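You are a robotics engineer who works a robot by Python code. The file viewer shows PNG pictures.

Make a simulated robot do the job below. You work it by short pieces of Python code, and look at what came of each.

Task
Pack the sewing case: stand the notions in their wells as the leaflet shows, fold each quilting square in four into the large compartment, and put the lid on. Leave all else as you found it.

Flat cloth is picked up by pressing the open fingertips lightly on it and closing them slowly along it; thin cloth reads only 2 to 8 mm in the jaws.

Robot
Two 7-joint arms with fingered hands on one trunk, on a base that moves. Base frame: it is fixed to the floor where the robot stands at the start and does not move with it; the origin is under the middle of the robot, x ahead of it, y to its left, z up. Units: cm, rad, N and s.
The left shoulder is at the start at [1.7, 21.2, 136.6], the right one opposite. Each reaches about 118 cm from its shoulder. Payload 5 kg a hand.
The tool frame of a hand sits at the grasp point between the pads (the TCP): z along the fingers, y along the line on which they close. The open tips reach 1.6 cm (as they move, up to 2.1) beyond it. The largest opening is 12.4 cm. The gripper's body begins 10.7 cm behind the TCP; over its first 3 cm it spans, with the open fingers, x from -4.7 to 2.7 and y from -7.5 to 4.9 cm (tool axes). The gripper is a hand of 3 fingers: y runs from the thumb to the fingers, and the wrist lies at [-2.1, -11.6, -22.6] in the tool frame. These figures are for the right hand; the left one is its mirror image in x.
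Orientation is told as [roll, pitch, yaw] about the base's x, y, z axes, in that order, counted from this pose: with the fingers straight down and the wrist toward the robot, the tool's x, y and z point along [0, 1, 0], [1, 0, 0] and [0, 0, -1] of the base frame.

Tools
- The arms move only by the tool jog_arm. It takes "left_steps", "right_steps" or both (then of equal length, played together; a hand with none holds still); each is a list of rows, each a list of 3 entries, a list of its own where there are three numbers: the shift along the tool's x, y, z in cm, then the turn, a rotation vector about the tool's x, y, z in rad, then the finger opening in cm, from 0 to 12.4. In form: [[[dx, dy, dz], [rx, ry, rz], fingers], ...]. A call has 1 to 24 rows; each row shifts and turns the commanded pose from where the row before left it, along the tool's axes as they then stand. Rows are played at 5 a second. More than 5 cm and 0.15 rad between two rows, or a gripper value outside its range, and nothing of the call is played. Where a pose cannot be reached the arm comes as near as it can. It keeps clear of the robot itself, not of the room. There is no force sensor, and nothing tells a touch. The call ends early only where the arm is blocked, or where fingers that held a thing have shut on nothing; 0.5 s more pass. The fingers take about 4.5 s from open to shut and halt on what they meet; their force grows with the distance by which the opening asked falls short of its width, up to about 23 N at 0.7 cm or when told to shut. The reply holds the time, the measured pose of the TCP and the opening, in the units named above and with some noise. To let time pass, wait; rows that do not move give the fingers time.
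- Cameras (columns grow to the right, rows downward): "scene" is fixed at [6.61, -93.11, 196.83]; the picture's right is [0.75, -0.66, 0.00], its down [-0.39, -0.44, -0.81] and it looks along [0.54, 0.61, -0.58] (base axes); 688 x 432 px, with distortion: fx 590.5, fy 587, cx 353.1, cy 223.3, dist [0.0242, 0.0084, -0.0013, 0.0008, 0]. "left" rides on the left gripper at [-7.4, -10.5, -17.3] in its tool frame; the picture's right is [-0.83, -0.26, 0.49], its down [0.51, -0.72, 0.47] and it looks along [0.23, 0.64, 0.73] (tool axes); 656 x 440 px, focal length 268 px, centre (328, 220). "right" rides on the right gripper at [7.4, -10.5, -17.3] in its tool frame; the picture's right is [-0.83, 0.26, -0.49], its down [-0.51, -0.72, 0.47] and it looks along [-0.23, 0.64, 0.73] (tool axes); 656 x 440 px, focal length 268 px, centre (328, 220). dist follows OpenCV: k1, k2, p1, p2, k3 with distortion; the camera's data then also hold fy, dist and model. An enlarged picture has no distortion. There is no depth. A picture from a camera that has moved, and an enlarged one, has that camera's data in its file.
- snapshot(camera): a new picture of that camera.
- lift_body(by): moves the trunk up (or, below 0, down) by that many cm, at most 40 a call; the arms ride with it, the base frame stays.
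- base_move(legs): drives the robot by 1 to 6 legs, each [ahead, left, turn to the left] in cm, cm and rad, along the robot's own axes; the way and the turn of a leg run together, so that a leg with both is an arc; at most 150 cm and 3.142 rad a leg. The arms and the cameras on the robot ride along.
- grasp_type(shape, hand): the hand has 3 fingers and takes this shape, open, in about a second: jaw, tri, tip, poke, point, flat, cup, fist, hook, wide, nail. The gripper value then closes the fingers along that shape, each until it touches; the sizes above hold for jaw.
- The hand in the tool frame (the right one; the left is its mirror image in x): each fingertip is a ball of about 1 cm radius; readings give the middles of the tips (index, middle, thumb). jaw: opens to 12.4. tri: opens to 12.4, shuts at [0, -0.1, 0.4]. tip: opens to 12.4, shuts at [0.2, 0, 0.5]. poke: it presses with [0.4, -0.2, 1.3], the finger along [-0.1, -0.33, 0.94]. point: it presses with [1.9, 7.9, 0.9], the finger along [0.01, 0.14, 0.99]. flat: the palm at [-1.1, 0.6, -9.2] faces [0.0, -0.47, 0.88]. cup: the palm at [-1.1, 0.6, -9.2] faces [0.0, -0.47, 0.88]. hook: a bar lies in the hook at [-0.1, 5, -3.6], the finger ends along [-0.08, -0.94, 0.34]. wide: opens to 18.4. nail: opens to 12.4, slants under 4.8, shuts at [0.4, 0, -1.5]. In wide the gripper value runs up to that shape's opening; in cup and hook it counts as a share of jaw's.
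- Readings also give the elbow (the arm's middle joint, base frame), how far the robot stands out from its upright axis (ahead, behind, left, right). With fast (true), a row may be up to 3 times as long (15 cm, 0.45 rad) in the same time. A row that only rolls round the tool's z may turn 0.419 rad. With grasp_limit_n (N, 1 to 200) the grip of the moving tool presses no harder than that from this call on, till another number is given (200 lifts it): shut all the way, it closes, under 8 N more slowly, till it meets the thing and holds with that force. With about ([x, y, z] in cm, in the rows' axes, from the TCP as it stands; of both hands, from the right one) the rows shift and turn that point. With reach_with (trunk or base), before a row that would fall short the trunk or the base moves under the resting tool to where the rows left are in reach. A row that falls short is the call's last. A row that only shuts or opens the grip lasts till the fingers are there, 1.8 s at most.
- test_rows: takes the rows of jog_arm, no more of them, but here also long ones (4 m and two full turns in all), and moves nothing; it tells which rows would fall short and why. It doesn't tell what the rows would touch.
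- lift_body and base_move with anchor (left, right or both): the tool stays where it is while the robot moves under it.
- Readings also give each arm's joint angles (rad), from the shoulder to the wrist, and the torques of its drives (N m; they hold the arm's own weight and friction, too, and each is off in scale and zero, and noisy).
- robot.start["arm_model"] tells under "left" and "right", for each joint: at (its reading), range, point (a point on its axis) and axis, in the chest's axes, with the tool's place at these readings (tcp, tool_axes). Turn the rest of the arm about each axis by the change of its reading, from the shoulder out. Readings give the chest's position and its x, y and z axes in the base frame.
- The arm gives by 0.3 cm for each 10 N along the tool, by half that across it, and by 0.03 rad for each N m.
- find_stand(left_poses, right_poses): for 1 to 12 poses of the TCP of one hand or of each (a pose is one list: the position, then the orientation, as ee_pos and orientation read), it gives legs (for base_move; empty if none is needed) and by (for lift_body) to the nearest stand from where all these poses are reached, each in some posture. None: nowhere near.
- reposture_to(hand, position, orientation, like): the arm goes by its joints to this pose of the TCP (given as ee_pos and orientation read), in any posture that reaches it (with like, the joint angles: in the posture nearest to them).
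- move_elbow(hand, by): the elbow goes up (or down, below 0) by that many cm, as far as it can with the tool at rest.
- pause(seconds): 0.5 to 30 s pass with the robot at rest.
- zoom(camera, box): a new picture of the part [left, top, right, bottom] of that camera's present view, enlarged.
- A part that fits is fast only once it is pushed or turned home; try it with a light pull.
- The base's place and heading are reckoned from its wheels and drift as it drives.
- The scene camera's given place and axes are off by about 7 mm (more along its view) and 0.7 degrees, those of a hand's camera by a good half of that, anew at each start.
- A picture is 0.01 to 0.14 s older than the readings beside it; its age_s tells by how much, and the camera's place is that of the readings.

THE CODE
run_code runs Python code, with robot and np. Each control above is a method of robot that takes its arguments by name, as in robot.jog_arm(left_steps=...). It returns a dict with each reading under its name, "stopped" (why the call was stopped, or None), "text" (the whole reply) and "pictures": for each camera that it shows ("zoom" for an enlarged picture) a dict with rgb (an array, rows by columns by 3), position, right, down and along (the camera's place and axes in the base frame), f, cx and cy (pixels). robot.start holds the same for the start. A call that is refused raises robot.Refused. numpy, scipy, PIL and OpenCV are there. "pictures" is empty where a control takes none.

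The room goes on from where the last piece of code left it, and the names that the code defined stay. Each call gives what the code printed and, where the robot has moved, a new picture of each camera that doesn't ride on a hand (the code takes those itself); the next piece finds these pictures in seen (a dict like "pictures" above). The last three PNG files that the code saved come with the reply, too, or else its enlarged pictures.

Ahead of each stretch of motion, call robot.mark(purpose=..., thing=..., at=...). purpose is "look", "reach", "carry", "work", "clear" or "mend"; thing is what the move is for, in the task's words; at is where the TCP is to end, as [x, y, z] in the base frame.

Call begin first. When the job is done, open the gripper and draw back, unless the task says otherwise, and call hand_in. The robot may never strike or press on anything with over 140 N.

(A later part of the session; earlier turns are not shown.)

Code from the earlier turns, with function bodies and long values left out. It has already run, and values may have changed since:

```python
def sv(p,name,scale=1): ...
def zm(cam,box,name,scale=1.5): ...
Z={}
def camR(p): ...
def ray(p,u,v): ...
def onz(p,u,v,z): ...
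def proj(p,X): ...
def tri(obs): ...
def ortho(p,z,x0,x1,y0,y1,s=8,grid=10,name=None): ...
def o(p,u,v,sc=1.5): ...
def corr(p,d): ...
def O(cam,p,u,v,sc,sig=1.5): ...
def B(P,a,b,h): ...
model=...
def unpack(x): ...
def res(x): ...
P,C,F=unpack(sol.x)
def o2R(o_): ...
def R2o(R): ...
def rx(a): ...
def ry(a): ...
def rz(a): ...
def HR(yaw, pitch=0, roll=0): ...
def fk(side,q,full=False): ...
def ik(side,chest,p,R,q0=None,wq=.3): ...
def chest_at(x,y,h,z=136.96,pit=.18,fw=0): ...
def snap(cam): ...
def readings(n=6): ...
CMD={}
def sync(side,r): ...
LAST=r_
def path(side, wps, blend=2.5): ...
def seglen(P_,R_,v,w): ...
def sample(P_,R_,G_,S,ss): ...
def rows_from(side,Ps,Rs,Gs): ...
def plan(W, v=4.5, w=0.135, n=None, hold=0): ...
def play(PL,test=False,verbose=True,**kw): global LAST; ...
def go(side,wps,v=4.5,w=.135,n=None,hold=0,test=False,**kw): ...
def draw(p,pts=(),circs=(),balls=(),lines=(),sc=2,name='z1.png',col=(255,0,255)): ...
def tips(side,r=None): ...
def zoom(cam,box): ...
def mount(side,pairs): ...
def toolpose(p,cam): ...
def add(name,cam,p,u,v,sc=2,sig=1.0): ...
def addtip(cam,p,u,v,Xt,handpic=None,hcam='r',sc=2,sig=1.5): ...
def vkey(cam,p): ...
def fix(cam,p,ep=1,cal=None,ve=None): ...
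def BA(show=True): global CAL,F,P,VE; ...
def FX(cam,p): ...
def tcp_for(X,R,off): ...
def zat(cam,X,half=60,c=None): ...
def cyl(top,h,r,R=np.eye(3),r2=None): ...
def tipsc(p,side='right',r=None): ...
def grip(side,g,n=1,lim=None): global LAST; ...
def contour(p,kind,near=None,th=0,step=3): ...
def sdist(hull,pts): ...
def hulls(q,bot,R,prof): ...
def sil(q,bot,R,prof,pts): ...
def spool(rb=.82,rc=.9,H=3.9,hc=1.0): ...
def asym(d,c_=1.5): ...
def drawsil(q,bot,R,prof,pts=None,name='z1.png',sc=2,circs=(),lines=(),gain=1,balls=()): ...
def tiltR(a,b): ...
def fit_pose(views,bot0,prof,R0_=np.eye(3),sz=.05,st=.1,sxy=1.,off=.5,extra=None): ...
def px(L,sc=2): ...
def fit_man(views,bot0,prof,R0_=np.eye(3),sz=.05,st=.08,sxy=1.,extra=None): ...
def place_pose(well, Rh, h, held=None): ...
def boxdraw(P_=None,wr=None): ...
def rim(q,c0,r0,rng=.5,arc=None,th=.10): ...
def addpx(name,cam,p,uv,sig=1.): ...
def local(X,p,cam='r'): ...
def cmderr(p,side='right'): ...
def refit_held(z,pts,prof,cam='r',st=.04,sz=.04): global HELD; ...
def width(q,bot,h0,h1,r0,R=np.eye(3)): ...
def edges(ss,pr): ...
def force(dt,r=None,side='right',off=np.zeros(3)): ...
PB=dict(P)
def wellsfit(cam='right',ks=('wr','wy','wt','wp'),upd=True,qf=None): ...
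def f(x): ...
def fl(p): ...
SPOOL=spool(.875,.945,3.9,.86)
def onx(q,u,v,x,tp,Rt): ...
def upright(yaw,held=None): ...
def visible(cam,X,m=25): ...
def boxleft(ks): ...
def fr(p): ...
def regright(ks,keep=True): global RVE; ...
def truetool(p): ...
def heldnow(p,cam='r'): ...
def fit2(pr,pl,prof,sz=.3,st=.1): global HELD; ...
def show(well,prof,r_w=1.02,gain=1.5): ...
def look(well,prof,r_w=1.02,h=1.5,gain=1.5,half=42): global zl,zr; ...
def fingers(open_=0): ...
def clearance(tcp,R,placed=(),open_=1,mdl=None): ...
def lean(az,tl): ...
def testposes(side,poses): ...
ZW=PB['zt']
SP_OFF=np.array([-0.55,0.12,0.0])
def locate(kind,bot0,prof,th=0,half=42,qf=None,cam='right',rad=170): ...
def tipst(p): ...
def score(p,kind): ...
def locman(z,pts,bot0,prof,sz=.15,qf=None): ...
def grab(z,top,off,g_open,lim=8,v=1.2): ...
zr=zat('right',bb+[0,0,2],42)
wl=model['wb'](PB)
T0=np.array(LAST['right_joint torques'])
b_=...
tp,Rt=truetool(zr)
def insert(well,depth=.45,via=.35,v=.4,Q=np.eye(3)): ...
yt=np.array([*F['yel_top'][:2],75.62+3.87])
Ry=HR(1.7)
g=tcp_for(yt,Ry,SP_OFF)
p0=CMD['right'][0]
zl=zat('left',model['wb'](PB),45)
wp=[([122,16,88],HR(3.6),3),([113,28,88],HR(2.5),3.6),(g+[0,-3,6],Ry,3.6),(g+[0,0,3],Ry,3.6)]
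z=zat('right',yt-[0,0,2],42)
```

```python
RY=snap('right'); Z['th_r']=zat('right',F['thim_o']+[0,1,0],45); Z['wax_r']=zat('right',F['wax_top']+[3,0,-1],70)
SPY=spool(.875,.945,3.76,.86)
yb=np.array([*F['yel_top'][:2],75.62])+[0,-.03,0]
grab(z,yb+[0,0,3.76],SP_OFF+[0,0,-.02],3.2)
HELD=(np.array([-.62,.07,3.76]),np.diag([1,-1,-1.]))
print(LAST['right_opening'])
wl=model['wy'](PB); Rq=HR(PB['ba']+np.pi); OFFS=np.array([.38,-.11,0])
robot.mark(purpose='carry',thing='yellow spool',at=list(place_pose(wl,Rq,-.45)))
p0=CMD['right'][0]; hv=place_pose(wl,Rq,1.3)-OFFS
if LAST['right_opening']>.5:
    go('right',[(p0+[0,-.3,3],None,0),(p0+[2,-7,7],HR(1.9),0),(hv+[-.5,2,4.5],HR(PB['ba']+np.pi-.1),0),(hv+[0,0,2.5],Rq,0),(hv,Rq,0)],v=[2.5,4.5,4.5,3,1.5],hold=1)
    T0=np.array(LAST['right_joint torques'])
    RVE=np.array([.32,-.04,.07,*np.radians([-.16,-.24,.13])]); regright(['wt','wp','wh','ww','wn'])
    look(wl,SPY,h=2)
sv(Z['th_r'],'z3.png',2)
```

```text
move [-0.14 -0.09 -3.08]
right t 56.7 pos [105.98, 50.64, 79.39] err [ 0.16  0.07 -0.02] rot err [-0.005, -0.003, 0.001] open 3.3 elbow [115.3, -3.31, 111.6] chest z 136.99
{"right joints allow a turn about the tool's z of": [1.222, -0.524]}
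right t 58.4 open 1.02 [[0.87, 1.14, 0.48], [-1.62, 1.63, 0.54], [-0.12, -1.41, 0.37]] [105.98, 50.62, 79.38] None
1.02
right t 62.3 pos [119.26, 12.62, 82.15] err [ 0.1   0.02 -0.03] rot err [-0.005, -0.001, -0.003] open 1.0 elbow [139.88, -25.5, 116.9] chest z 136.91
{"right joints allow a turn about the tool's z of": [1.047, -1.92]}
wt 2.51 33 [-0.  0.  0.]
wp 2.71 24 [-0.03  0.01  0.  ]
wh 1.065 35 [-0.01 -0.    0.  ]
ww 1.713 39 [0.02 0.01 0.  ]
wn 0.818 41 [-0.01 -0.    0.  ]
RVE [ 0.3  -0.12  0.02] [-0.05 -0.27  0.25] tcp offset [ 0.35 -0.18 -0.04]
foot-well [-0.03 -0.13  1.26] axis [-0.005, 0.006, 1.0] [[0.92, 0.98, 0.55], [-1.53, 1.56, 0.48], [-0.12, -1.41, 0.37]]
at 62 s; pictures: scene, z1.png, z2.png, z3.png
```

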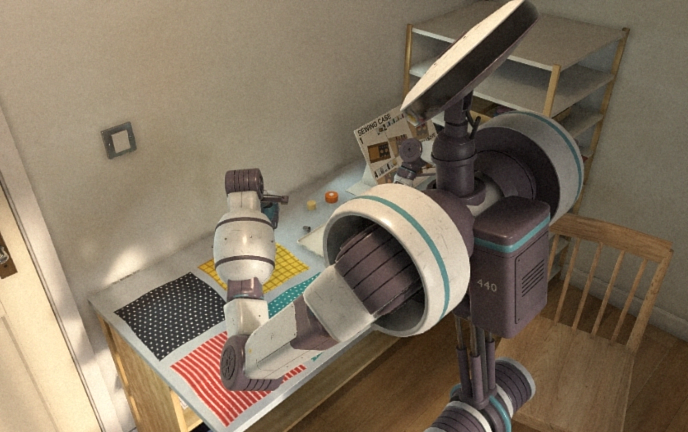

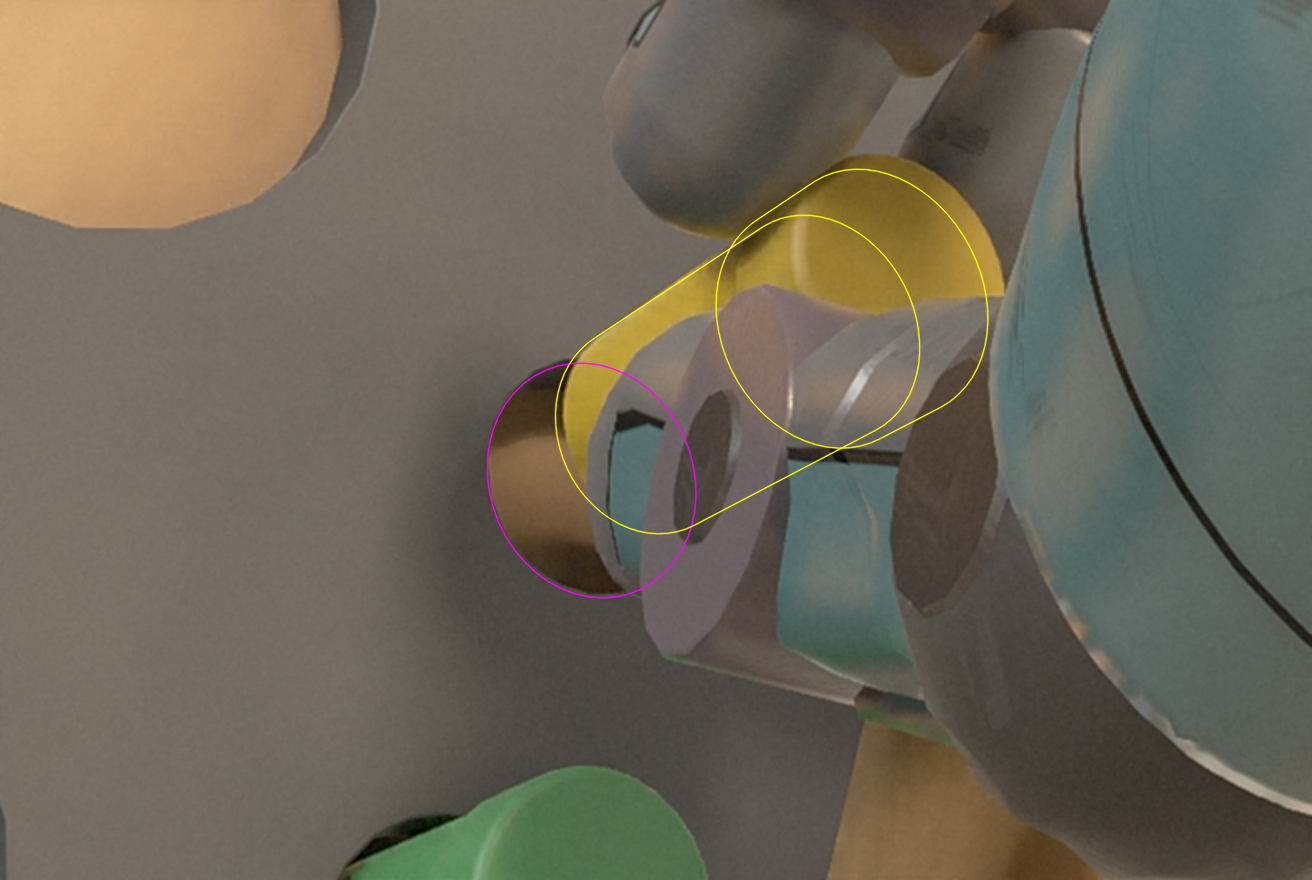

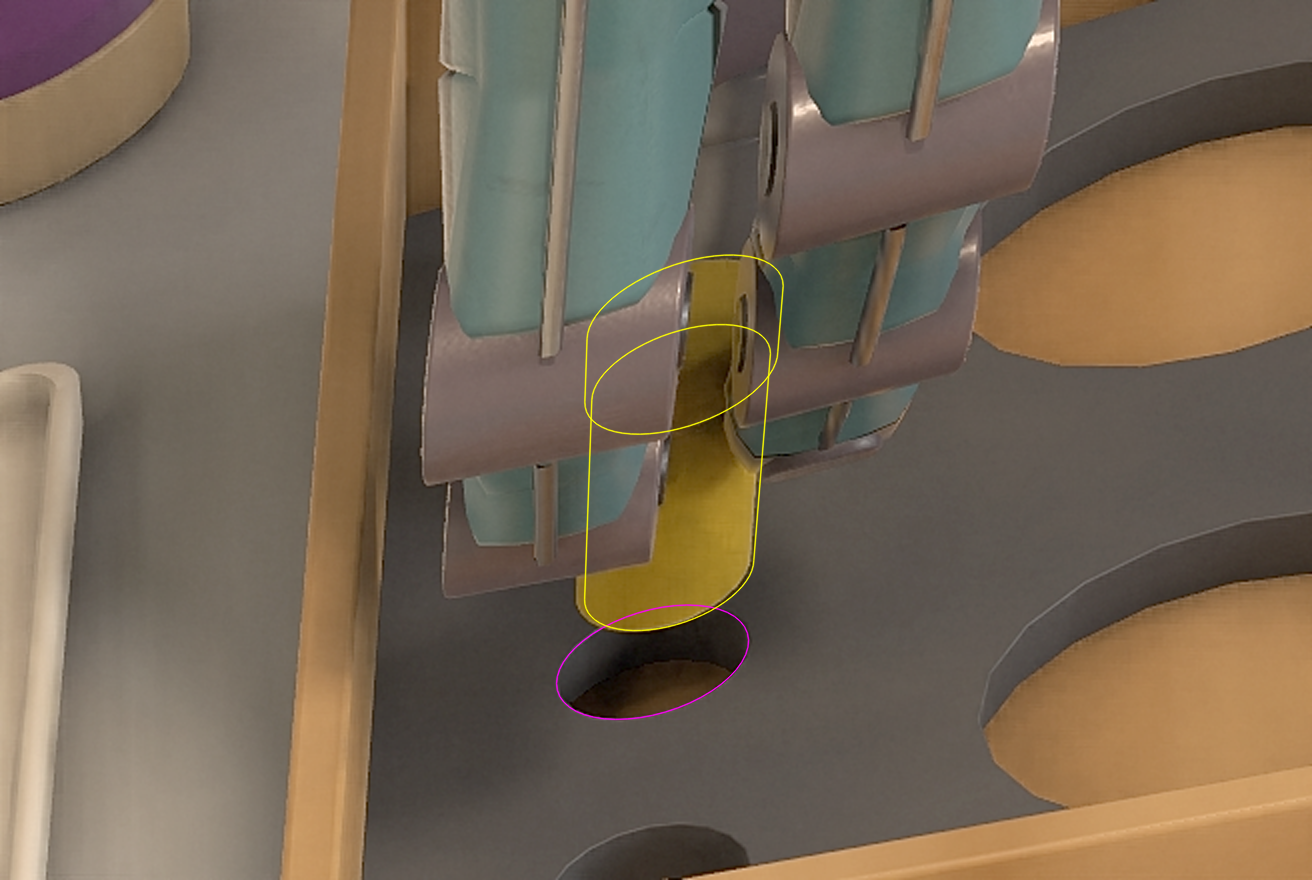

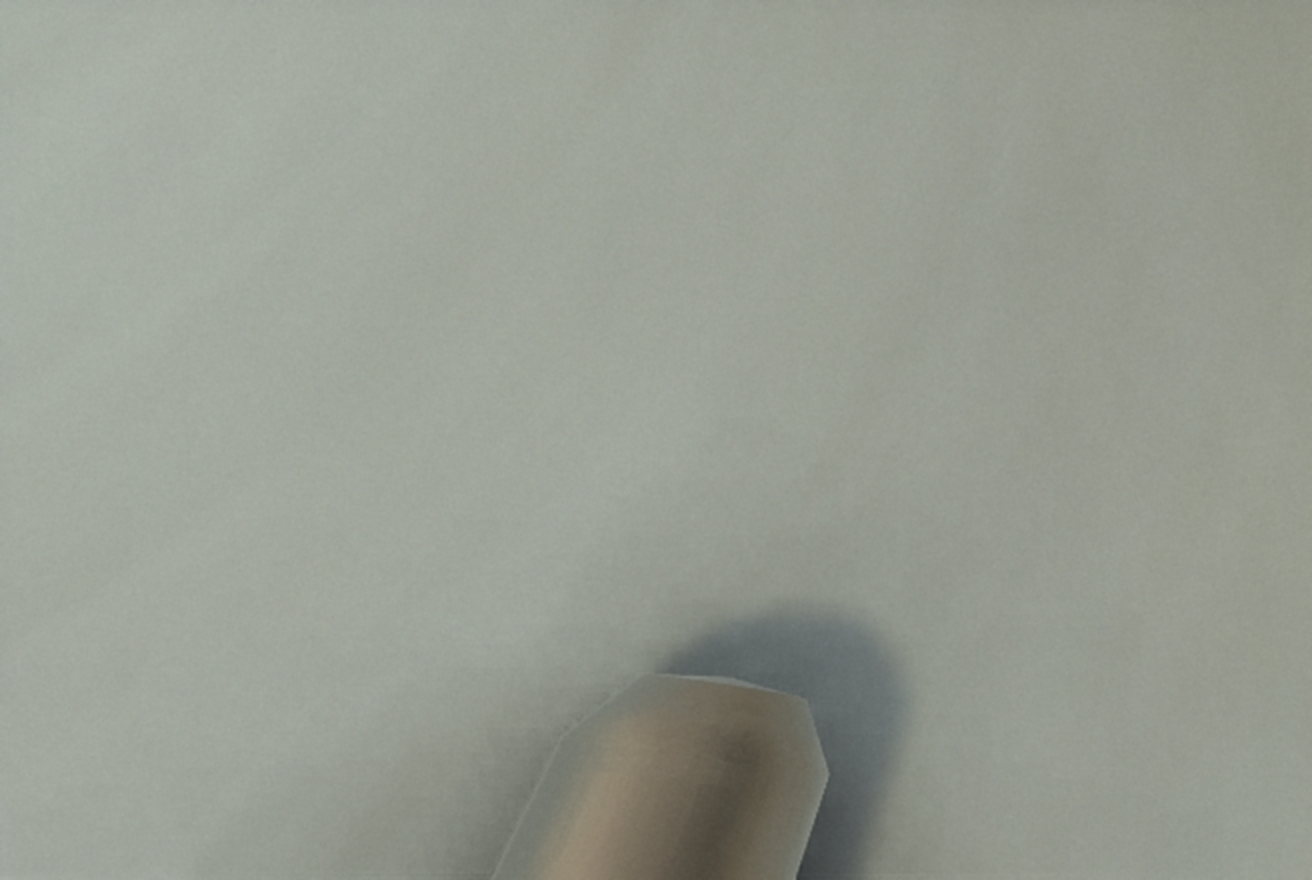

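```python
SPY=spool(.875,.945,3.82,.86)
b_,R_=fit2([(715,256),(660,294),(610,330),(580,354),(566,385),(563,420),(572,458),(586,484),(875,153),(915,162),(955,188),(985,230),(1000,270),(1003,293)],
 [(576,585),(577,607),(590,625),(625,632),(670,625),(715,606),(745,578),(753,550),(757,480),(700,259),(735,258)],SPY)
tp,Rt=truetool(zr); print(clearance(tp+wl-[0,0,.45]-b_,Rt,[('wg',(.945,3.9))],1))
insert(wl,.45); look(wl,SPY)
```

```text
rms 0.499420842062487
held [-0.67  0.1   3.74] [-0.006, 0.035, -0.999] foot [119.34  13.02  78.4 ] axis [-0.04, 0.008, 0.999]
{'back': 0.91, 'front': 14.12, 'right': 6.14, 'div': 2.48, 'foam': 1.8, 'wg': -0.01}
right t 63.5 pos [119.35, 12.7, 80.4] err [ 0.11  0.01 -0.05] rot err [-0.005, -0.001, -0.001] open 0.95 elbow [139.41, -25.31, 116.0] chest z 136.9
{"right joints allow a turn about the tool's z of": [1.047, -1.92]}
force [0.57 0.38 0.18]
foot-well [ 0.02  0.01 -0.47] axis [-0.041, 0.008, 0.999] [[0.85, 0.97, 0.46], [-1.59, 1.49, 0.45], [-0.07, -1.57, 0.3]]
at 64 s; pictures: scene, z1.png, z2.png
```

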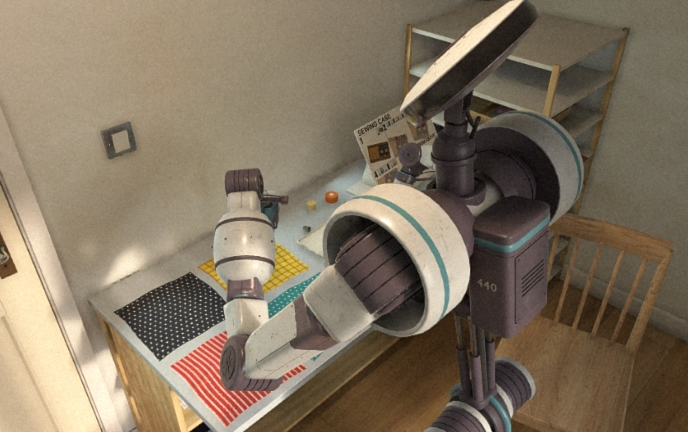

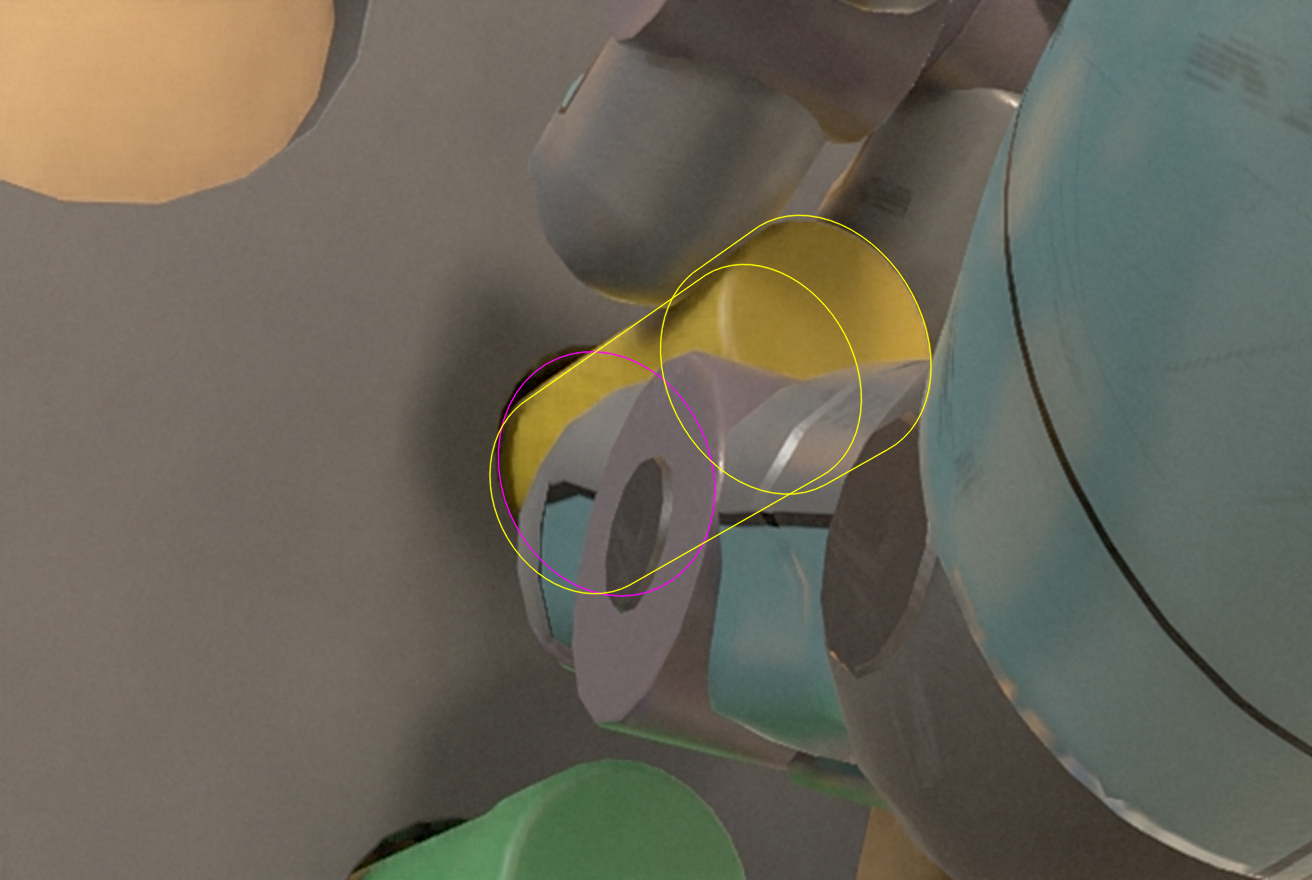

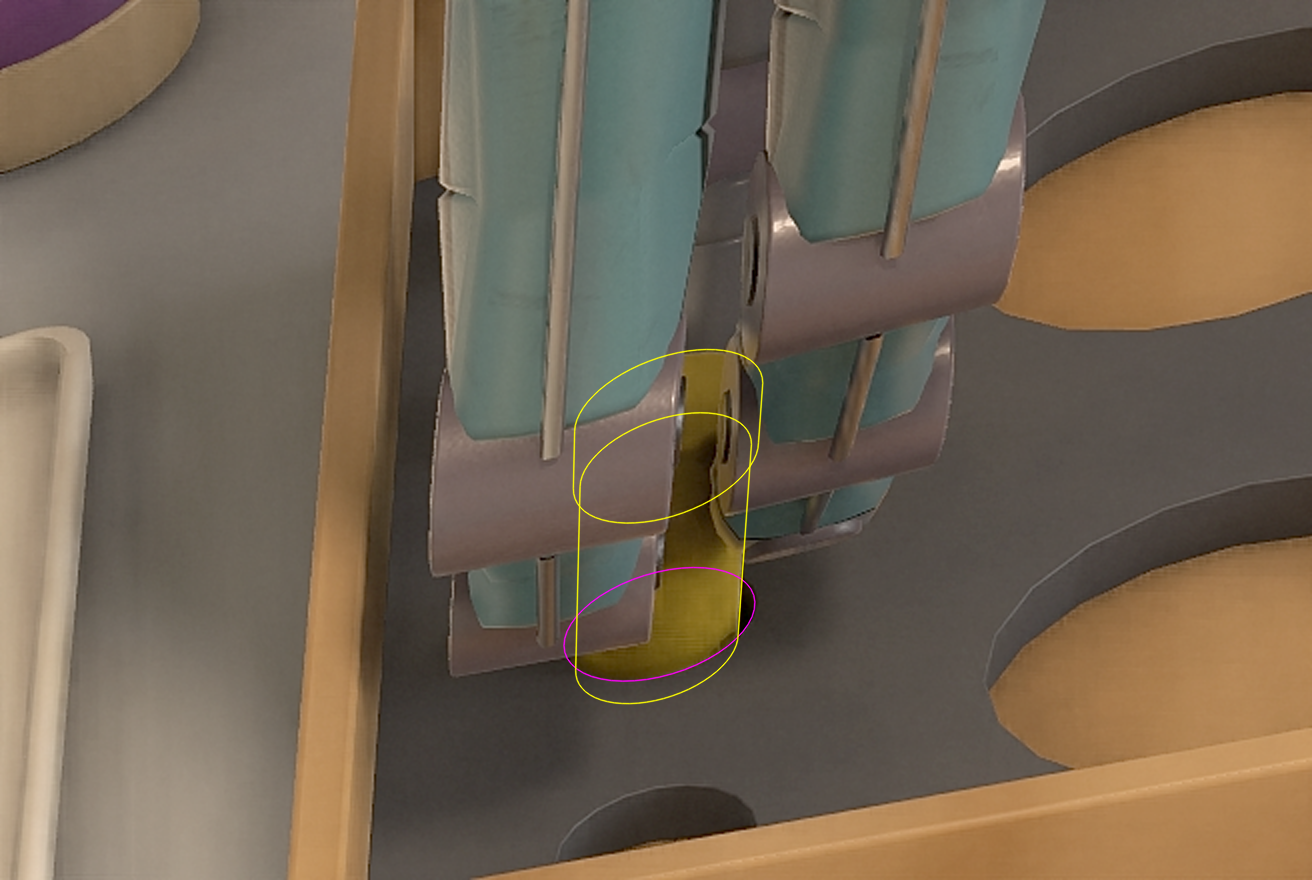

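```python
robot.mark(purpose='clear',thing='yellow spool',at=list(CMD['right'][0]+[0,0,4]))
p0=CMD['right'][0]
go('right',[(p0+[-.12,0,0],None,1.7)],n=1,hold=2)
rt=np.array([*F['red_top'][:2],79.58]); Rr=HR(3.0)
g=tcp_for(rt,Rr,SP_OFF)-[.3,-.1,0]
robot.mark(purpose='reach',thing='red spool',at=list(g))
go('right',[(p0+[-.2,0,3],None,1.8),(p0+[-4,-2,5.5],None,2.6),(g+[3,1.5,6],Rr,3.6),(g+[0,0,3],Rr,3.6)],v=[1.5,4,4.5,2])
z=zat('right',rt-[0,0,2],42); drawsil(fr(z),rt-[0,0,3.85],np.eye(3),SPY,gain=1.4,name='z1.png')
zl=zat('left',model['wg'](PB),45); drawsil(fl(zl),model['wy'](PB)-[0,0,.77],np.eye(3),SPY,name='z2.png',gain=1.4)
```

```text
right t 64.6 pos [119.2, 12.69, 80.44] err [ 0.08  0.   -0.01] rot err [-0.005, -0.001, -0.003] open 1.55 elbow [139.41, -25.31, 116.0] chest z 136.91
{"right joints allow a turn about the tool's z of": [1.047, -1.92]}
right t 67.6 pos [89.64, -2.86, 82.53] err [ 0.02  0.06 -0.05] rot err [-0.003, -0.006, -0.003] open 3.6 elbow [137.2, -27.7, 110.89] chest z 137.0
{"right joints allow a turn about the tool's z of": [2.618, -3.665]}
at 68 s; pictures: scene, z1.png, z2.png
```

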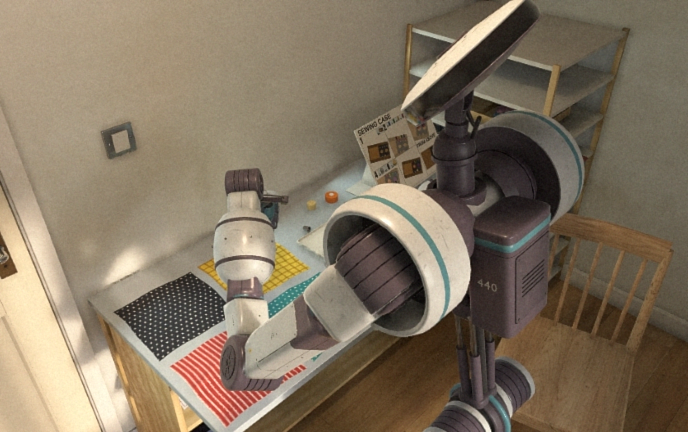

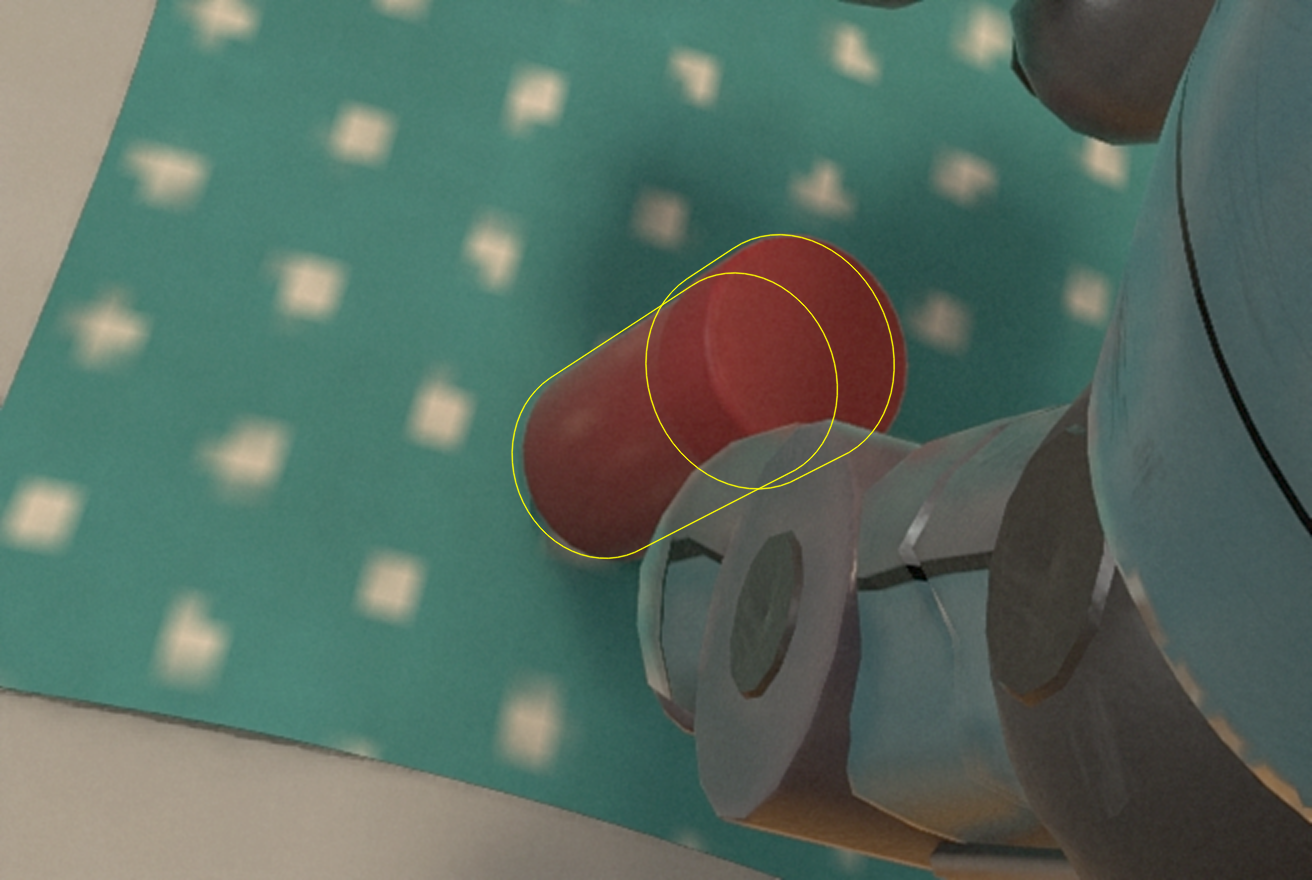

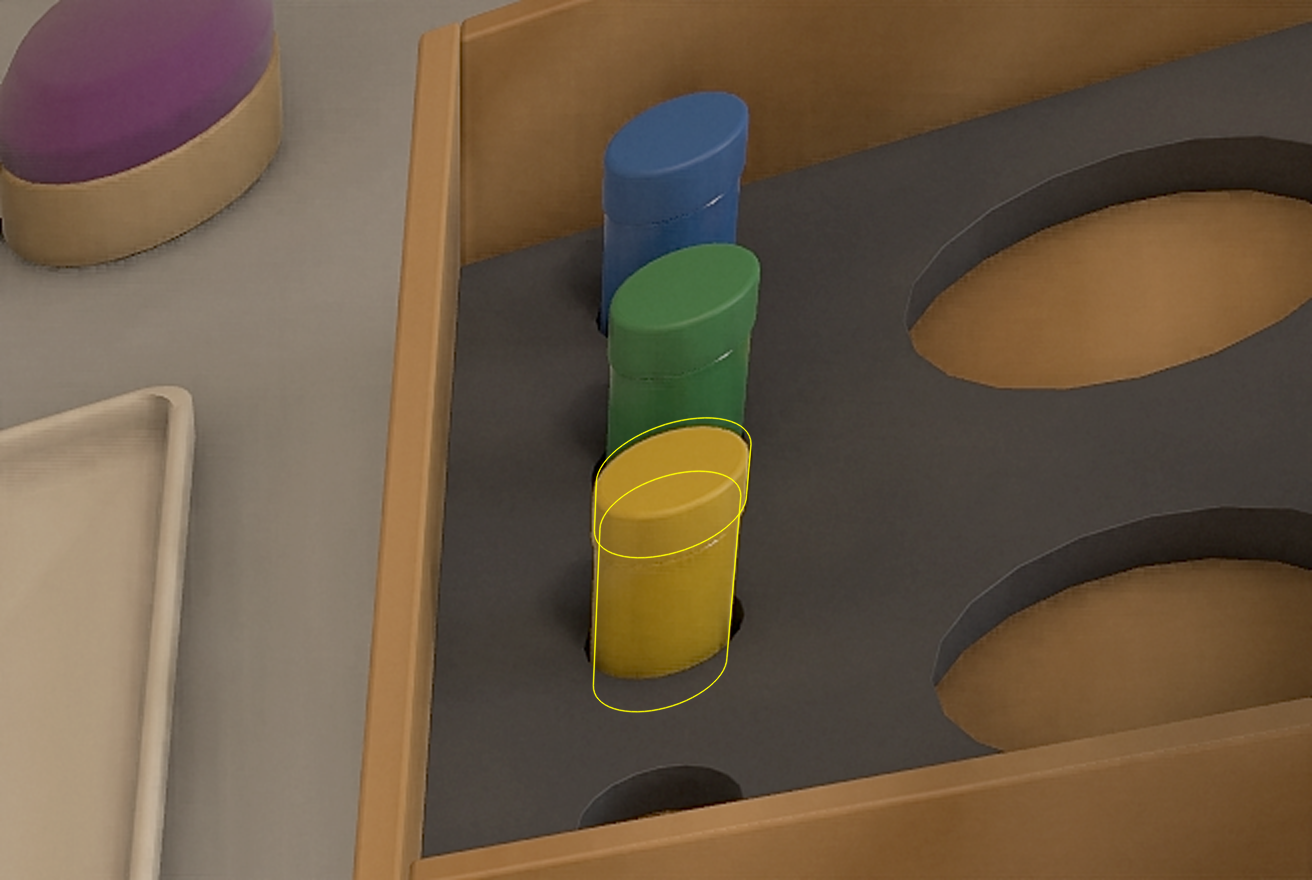

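```python
rb_=locman(z,[(655,312),(600,349),(555,380),(530,415),(524,460),(538,510),(570,545),(610,557),(640,551),(715,265),(755,240),(795,235),(840,252),(880,290),(905,345),(903,395),(888,430)],rt-[0,0,3.82],SPY,sz=.1)
grab(z,rb_+[0,0,3.82],SP_OFF+[0,0,0.02],3.2)
HELD=(np.array([-.65,.08,3.82]),np.diag([1,-1,-1.]))
wl=model['wr'](PB); OFFS=np.array([.37,-.15,0])
print(clearance(place_pose(wl,Rq,-.35),Rq,[('wy',(.945,3.8))],1))
robot.mark(purpose='carry',thing='red spool',at=list(place_pose(wl,Rq,-.35)))
p0=CMD['right'][0]; hv=place_pose(wl,Rq,1.3)-OFFS
if LAST['right_opening']>.5:
    go('right',[(p0+[0,0,3],None,0),(p0+[2.5,1.5,7.3],None,0),(hv+[-3,-1.5,4.5],Rq,0),(hv+[0,0,2.5],Rq,0),(hv,Rq,0)],v=[2.5,4,4.5,3,1.5],hold=1)
    T0=np.array(LAST['right_joint torques'])
    regright(['wt','wp','wh','ww','wn'])
    look(wl,SPY,h=2)
```

```text
rms 0.5418441303656893
found [89.86 -2.38 75.77] shift [-0.02  0.08  0.01]
move [ 0.06  0.1  -2.9 ]
right t 68.7 pos [89.76, -2.71, 79.64] err [ 0.08  0.11 -0.04] rot err [-0.001, -0.006, -0.003] open 3.3 elbow [136.61, -28.11, 109.91] chest z 137.0
{"right joints allow a turn about the tool's z of": [2.618, -3.665]}
right t 70.6 open 0.8 [[0.87, 0.97, 0.47], [-1.63, 1.28, 0.47], [-0.02, -1.78, 0.3]] [89.76, -2.72, 79.66] None
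{'back': 0.92, 'front': 14.12, 'right': 9.97, 'div': -0.13, 'foam': 1.98, 'wy': 0.13}
right t 73.6 pos [115.17, 12.23, 82.21] err [ 0.08  0.05 -0.03] rot err [-0.004, 0.002, 0.001] open 0.78 elbow [139.41, -25.09, 116.3] chest z 137.02
{"right joints allow a turn about the tool's z of": [3.142, -2.094]}
wt 2.501 36 [ 0.01 -0.02  0.  ]
wh 1.064 44 [-0.01  0.    0.  ]
ww 1.704 55 [0.01 0.   0.  ]
RVE [ 0.39 -0.2  -0.1 ] [ 0.09 -0.02  0.15] tcp offset [ 0.38 -0.2  -0.1 ]
foot-well [-0.05 -0.04  1.2 ] axis [0.002, 0.002, 1.0] [[0.84, 0.85, 0.5], [-1.48, 1.15, 0.42], [-0.02, -1.78, 0.3]]
at 74 s; pictures: scene, z1.png, z2.png
```

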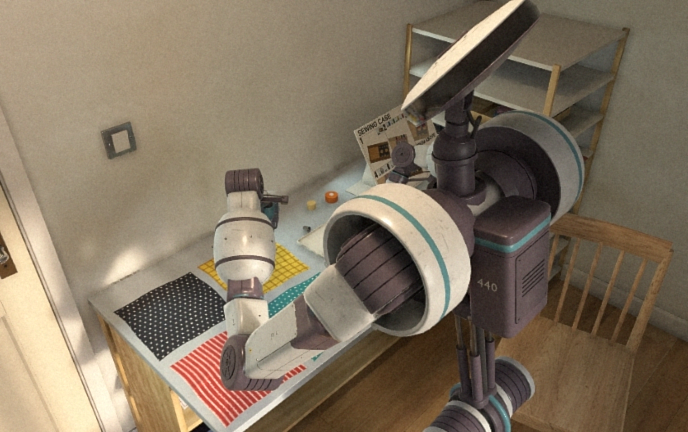

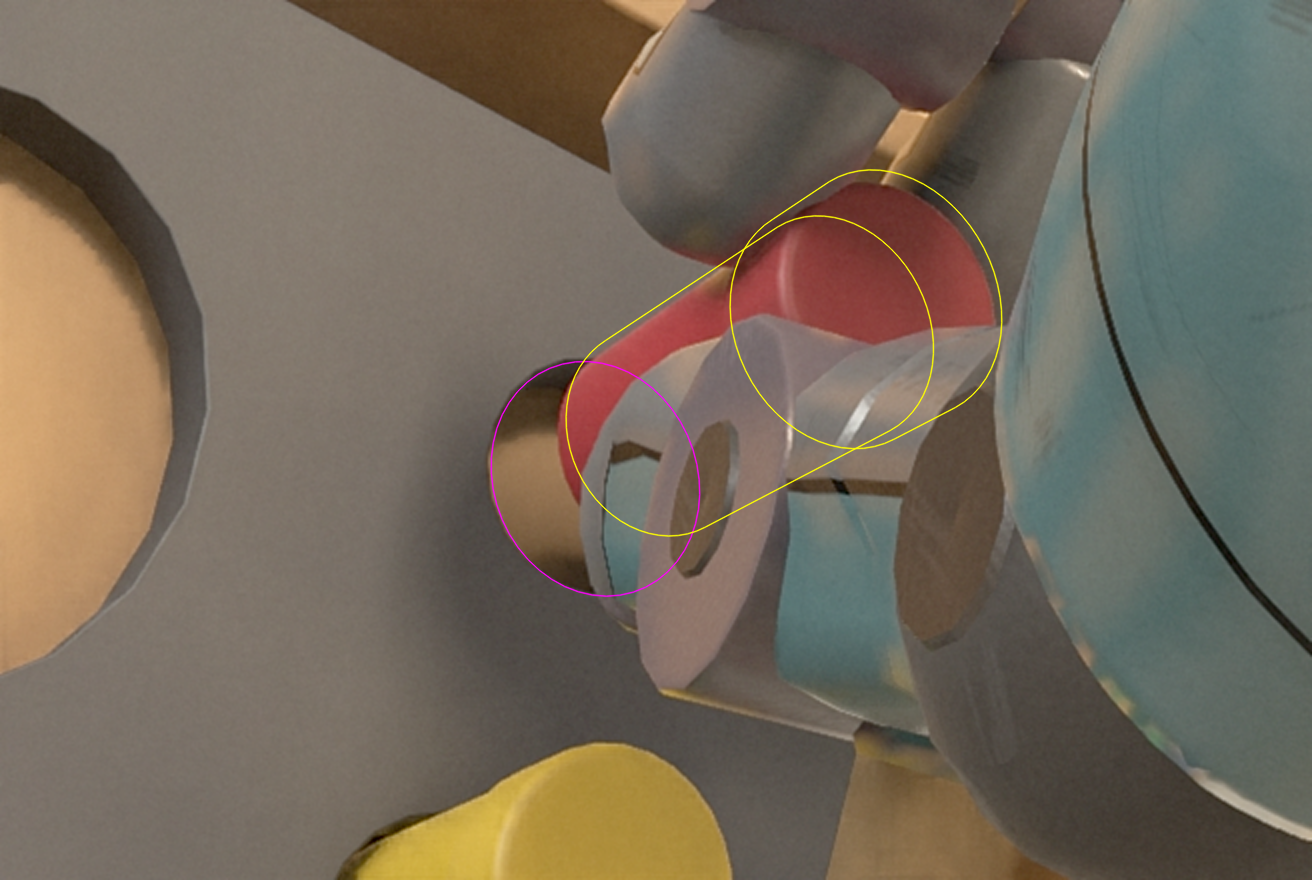

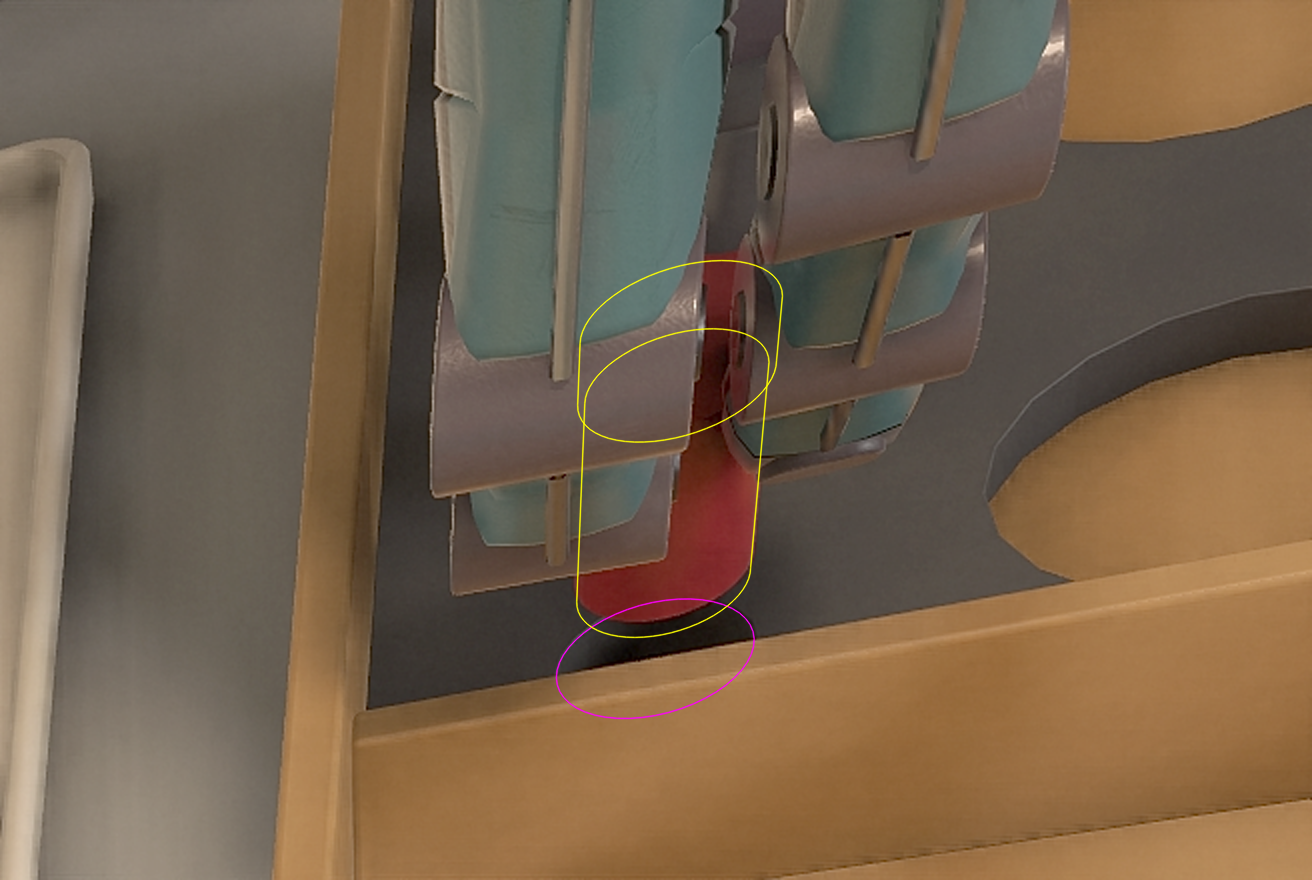

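```python
b_,R_=fit2([(725,269),(665,308),(615,343),(582,366),(565,395),(559,430),(565,470),(579,498),(865,183),(905,190),(945,215),(975,255),(992,298),(996,322)],
 [(581,590),(590,610),(615,620),(650,621),(695,610),(730,591),(748,565),(753,520),(757,480),(715,253)],SPY)
tp,Rt=truetool(zr)
for o_ in (0,1): print(clearance(tp+wl-[0,0,.32]-b_,Rt,[('wy',(.945,3.8))],o_))
insert(wl,.32); look(wl,SPY)
```

```text
rms 0.6322809239943601
held [-0.62 -0.09  3.77] [0.004, 0.003, -1.0] foot [115.42  12.61  78.38] axis [-0.001, -0.002, 1.0]
{'back': 0.89, 'front': 14.16, 'right': 10.09, 'div': -0.05, 'foam': 1.96, 'wy': 0.43}
{'back': 0.89, 'front': 14.15, 'right': 10.09, 'div': -0.22, 'foam': 1.96, 'wy': 0.23}
right t 74.8 pos [115.01, 12.25, 80.64] err [ 0.04  0.01 -0.02] rot err [-0.004, 0.002, 0.001] open 0.78 elbow [138.89, -24.99, 115.39] chest z 137.01
{"right joints allow a turn about the tool's z of": [3.142, -2.094]}
force [ 0.02 -0.21 -0.33]
foot-well [-0.03 -0.05 -0.31] axis [-0.001, -0.001, 1.0] [[0.84, 0.85, 0.5], [-1.48, 1.15, 0.42], [-0.02, -1.78, 0.3]]
at 75 s; pictures: scene, z1.png, z2.png
```

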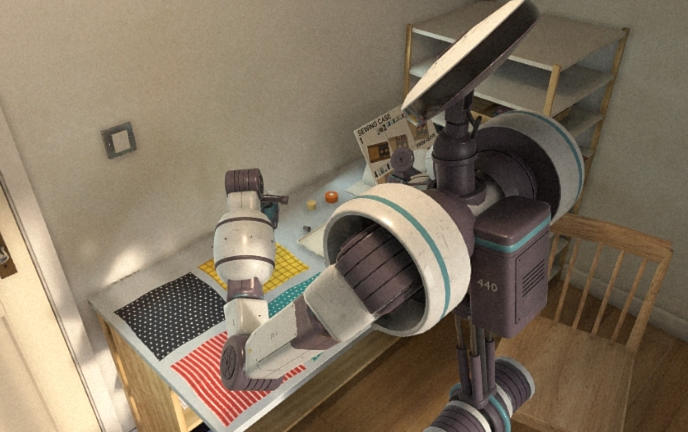

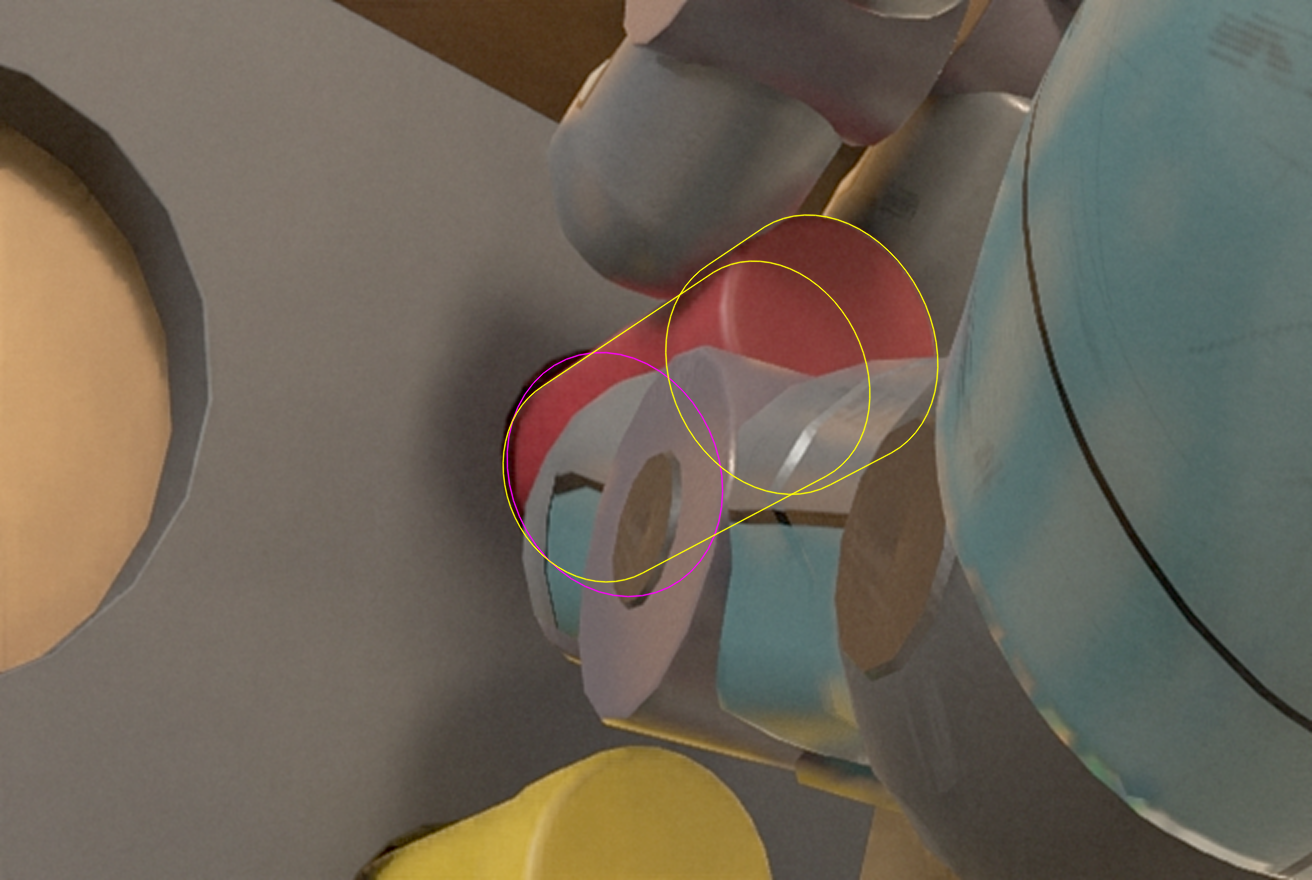

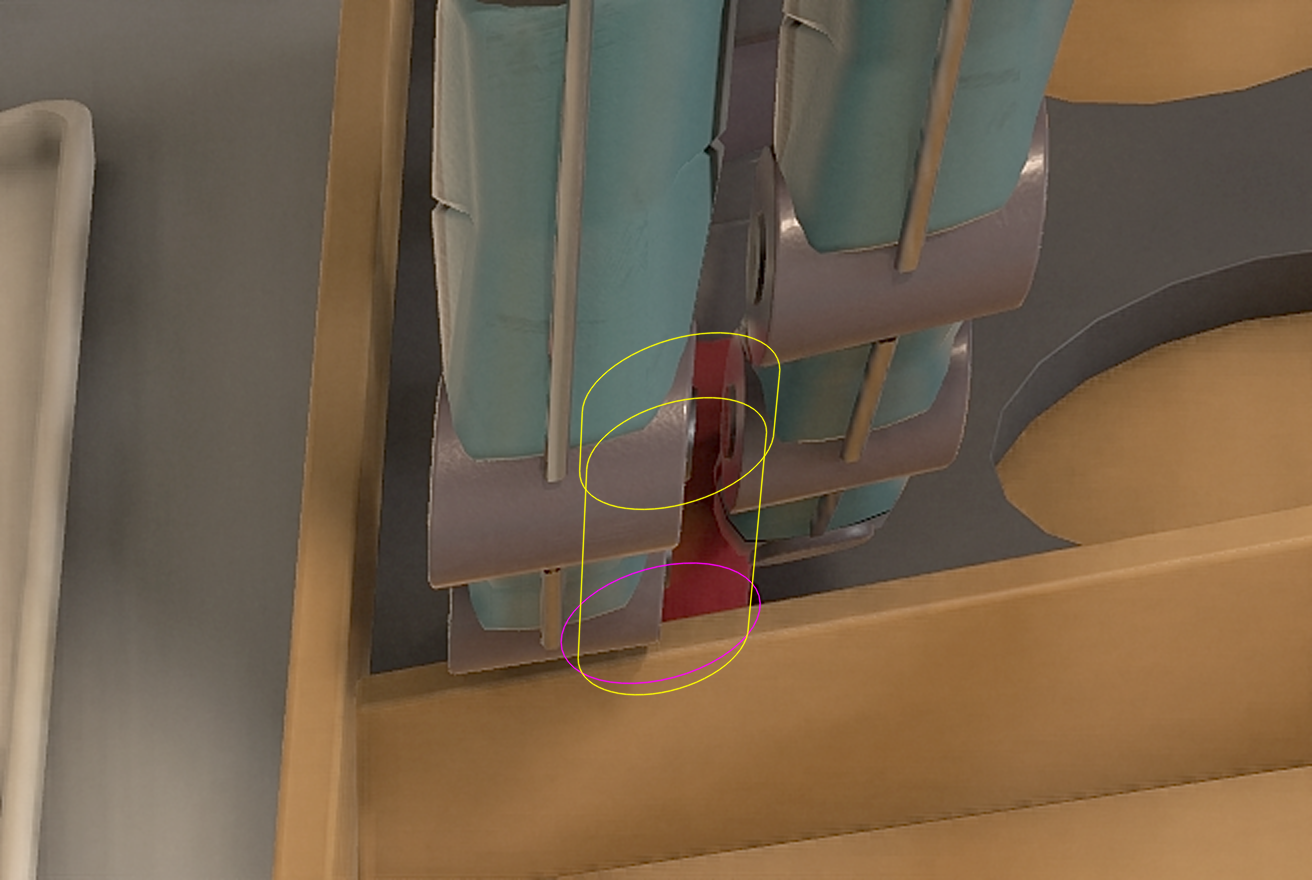

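```python
robot.mark(purpose='clear',thing='red spool',at=list(CMD['right'][0]+[0,0,4]))
p0=CMD['right'][0]
go('right',[(p0+[.1,0,0.03],None,1.7)],n=1,hold=2)
pc0=np.array([134,23.5,ZW])
Z['pl']=zat('left',pc0+[0,0,2],37); sv(Z['pl'],'z1.png',2)
sv(Z['a'],'z2.png',2)
Z['tl']=zat('left',F['tape_btn']+[-4,0,-1],37); sv(Z['tl'],'z3.png',2)
```

```text
right t 75.9 pos [115.21, 12.27, 80.72] err [0.14 0.03 0.03] rot err [-0.004, 0.002, 0.001] open 1.5 elbow [138.89, -25.0, 115.51] chest z 137.02
{"right joints allow a turn about the tool's z of": [3.142, -2.094]}
at 76 s; pictures: scene, z1.png, z2.png, z3.png
```

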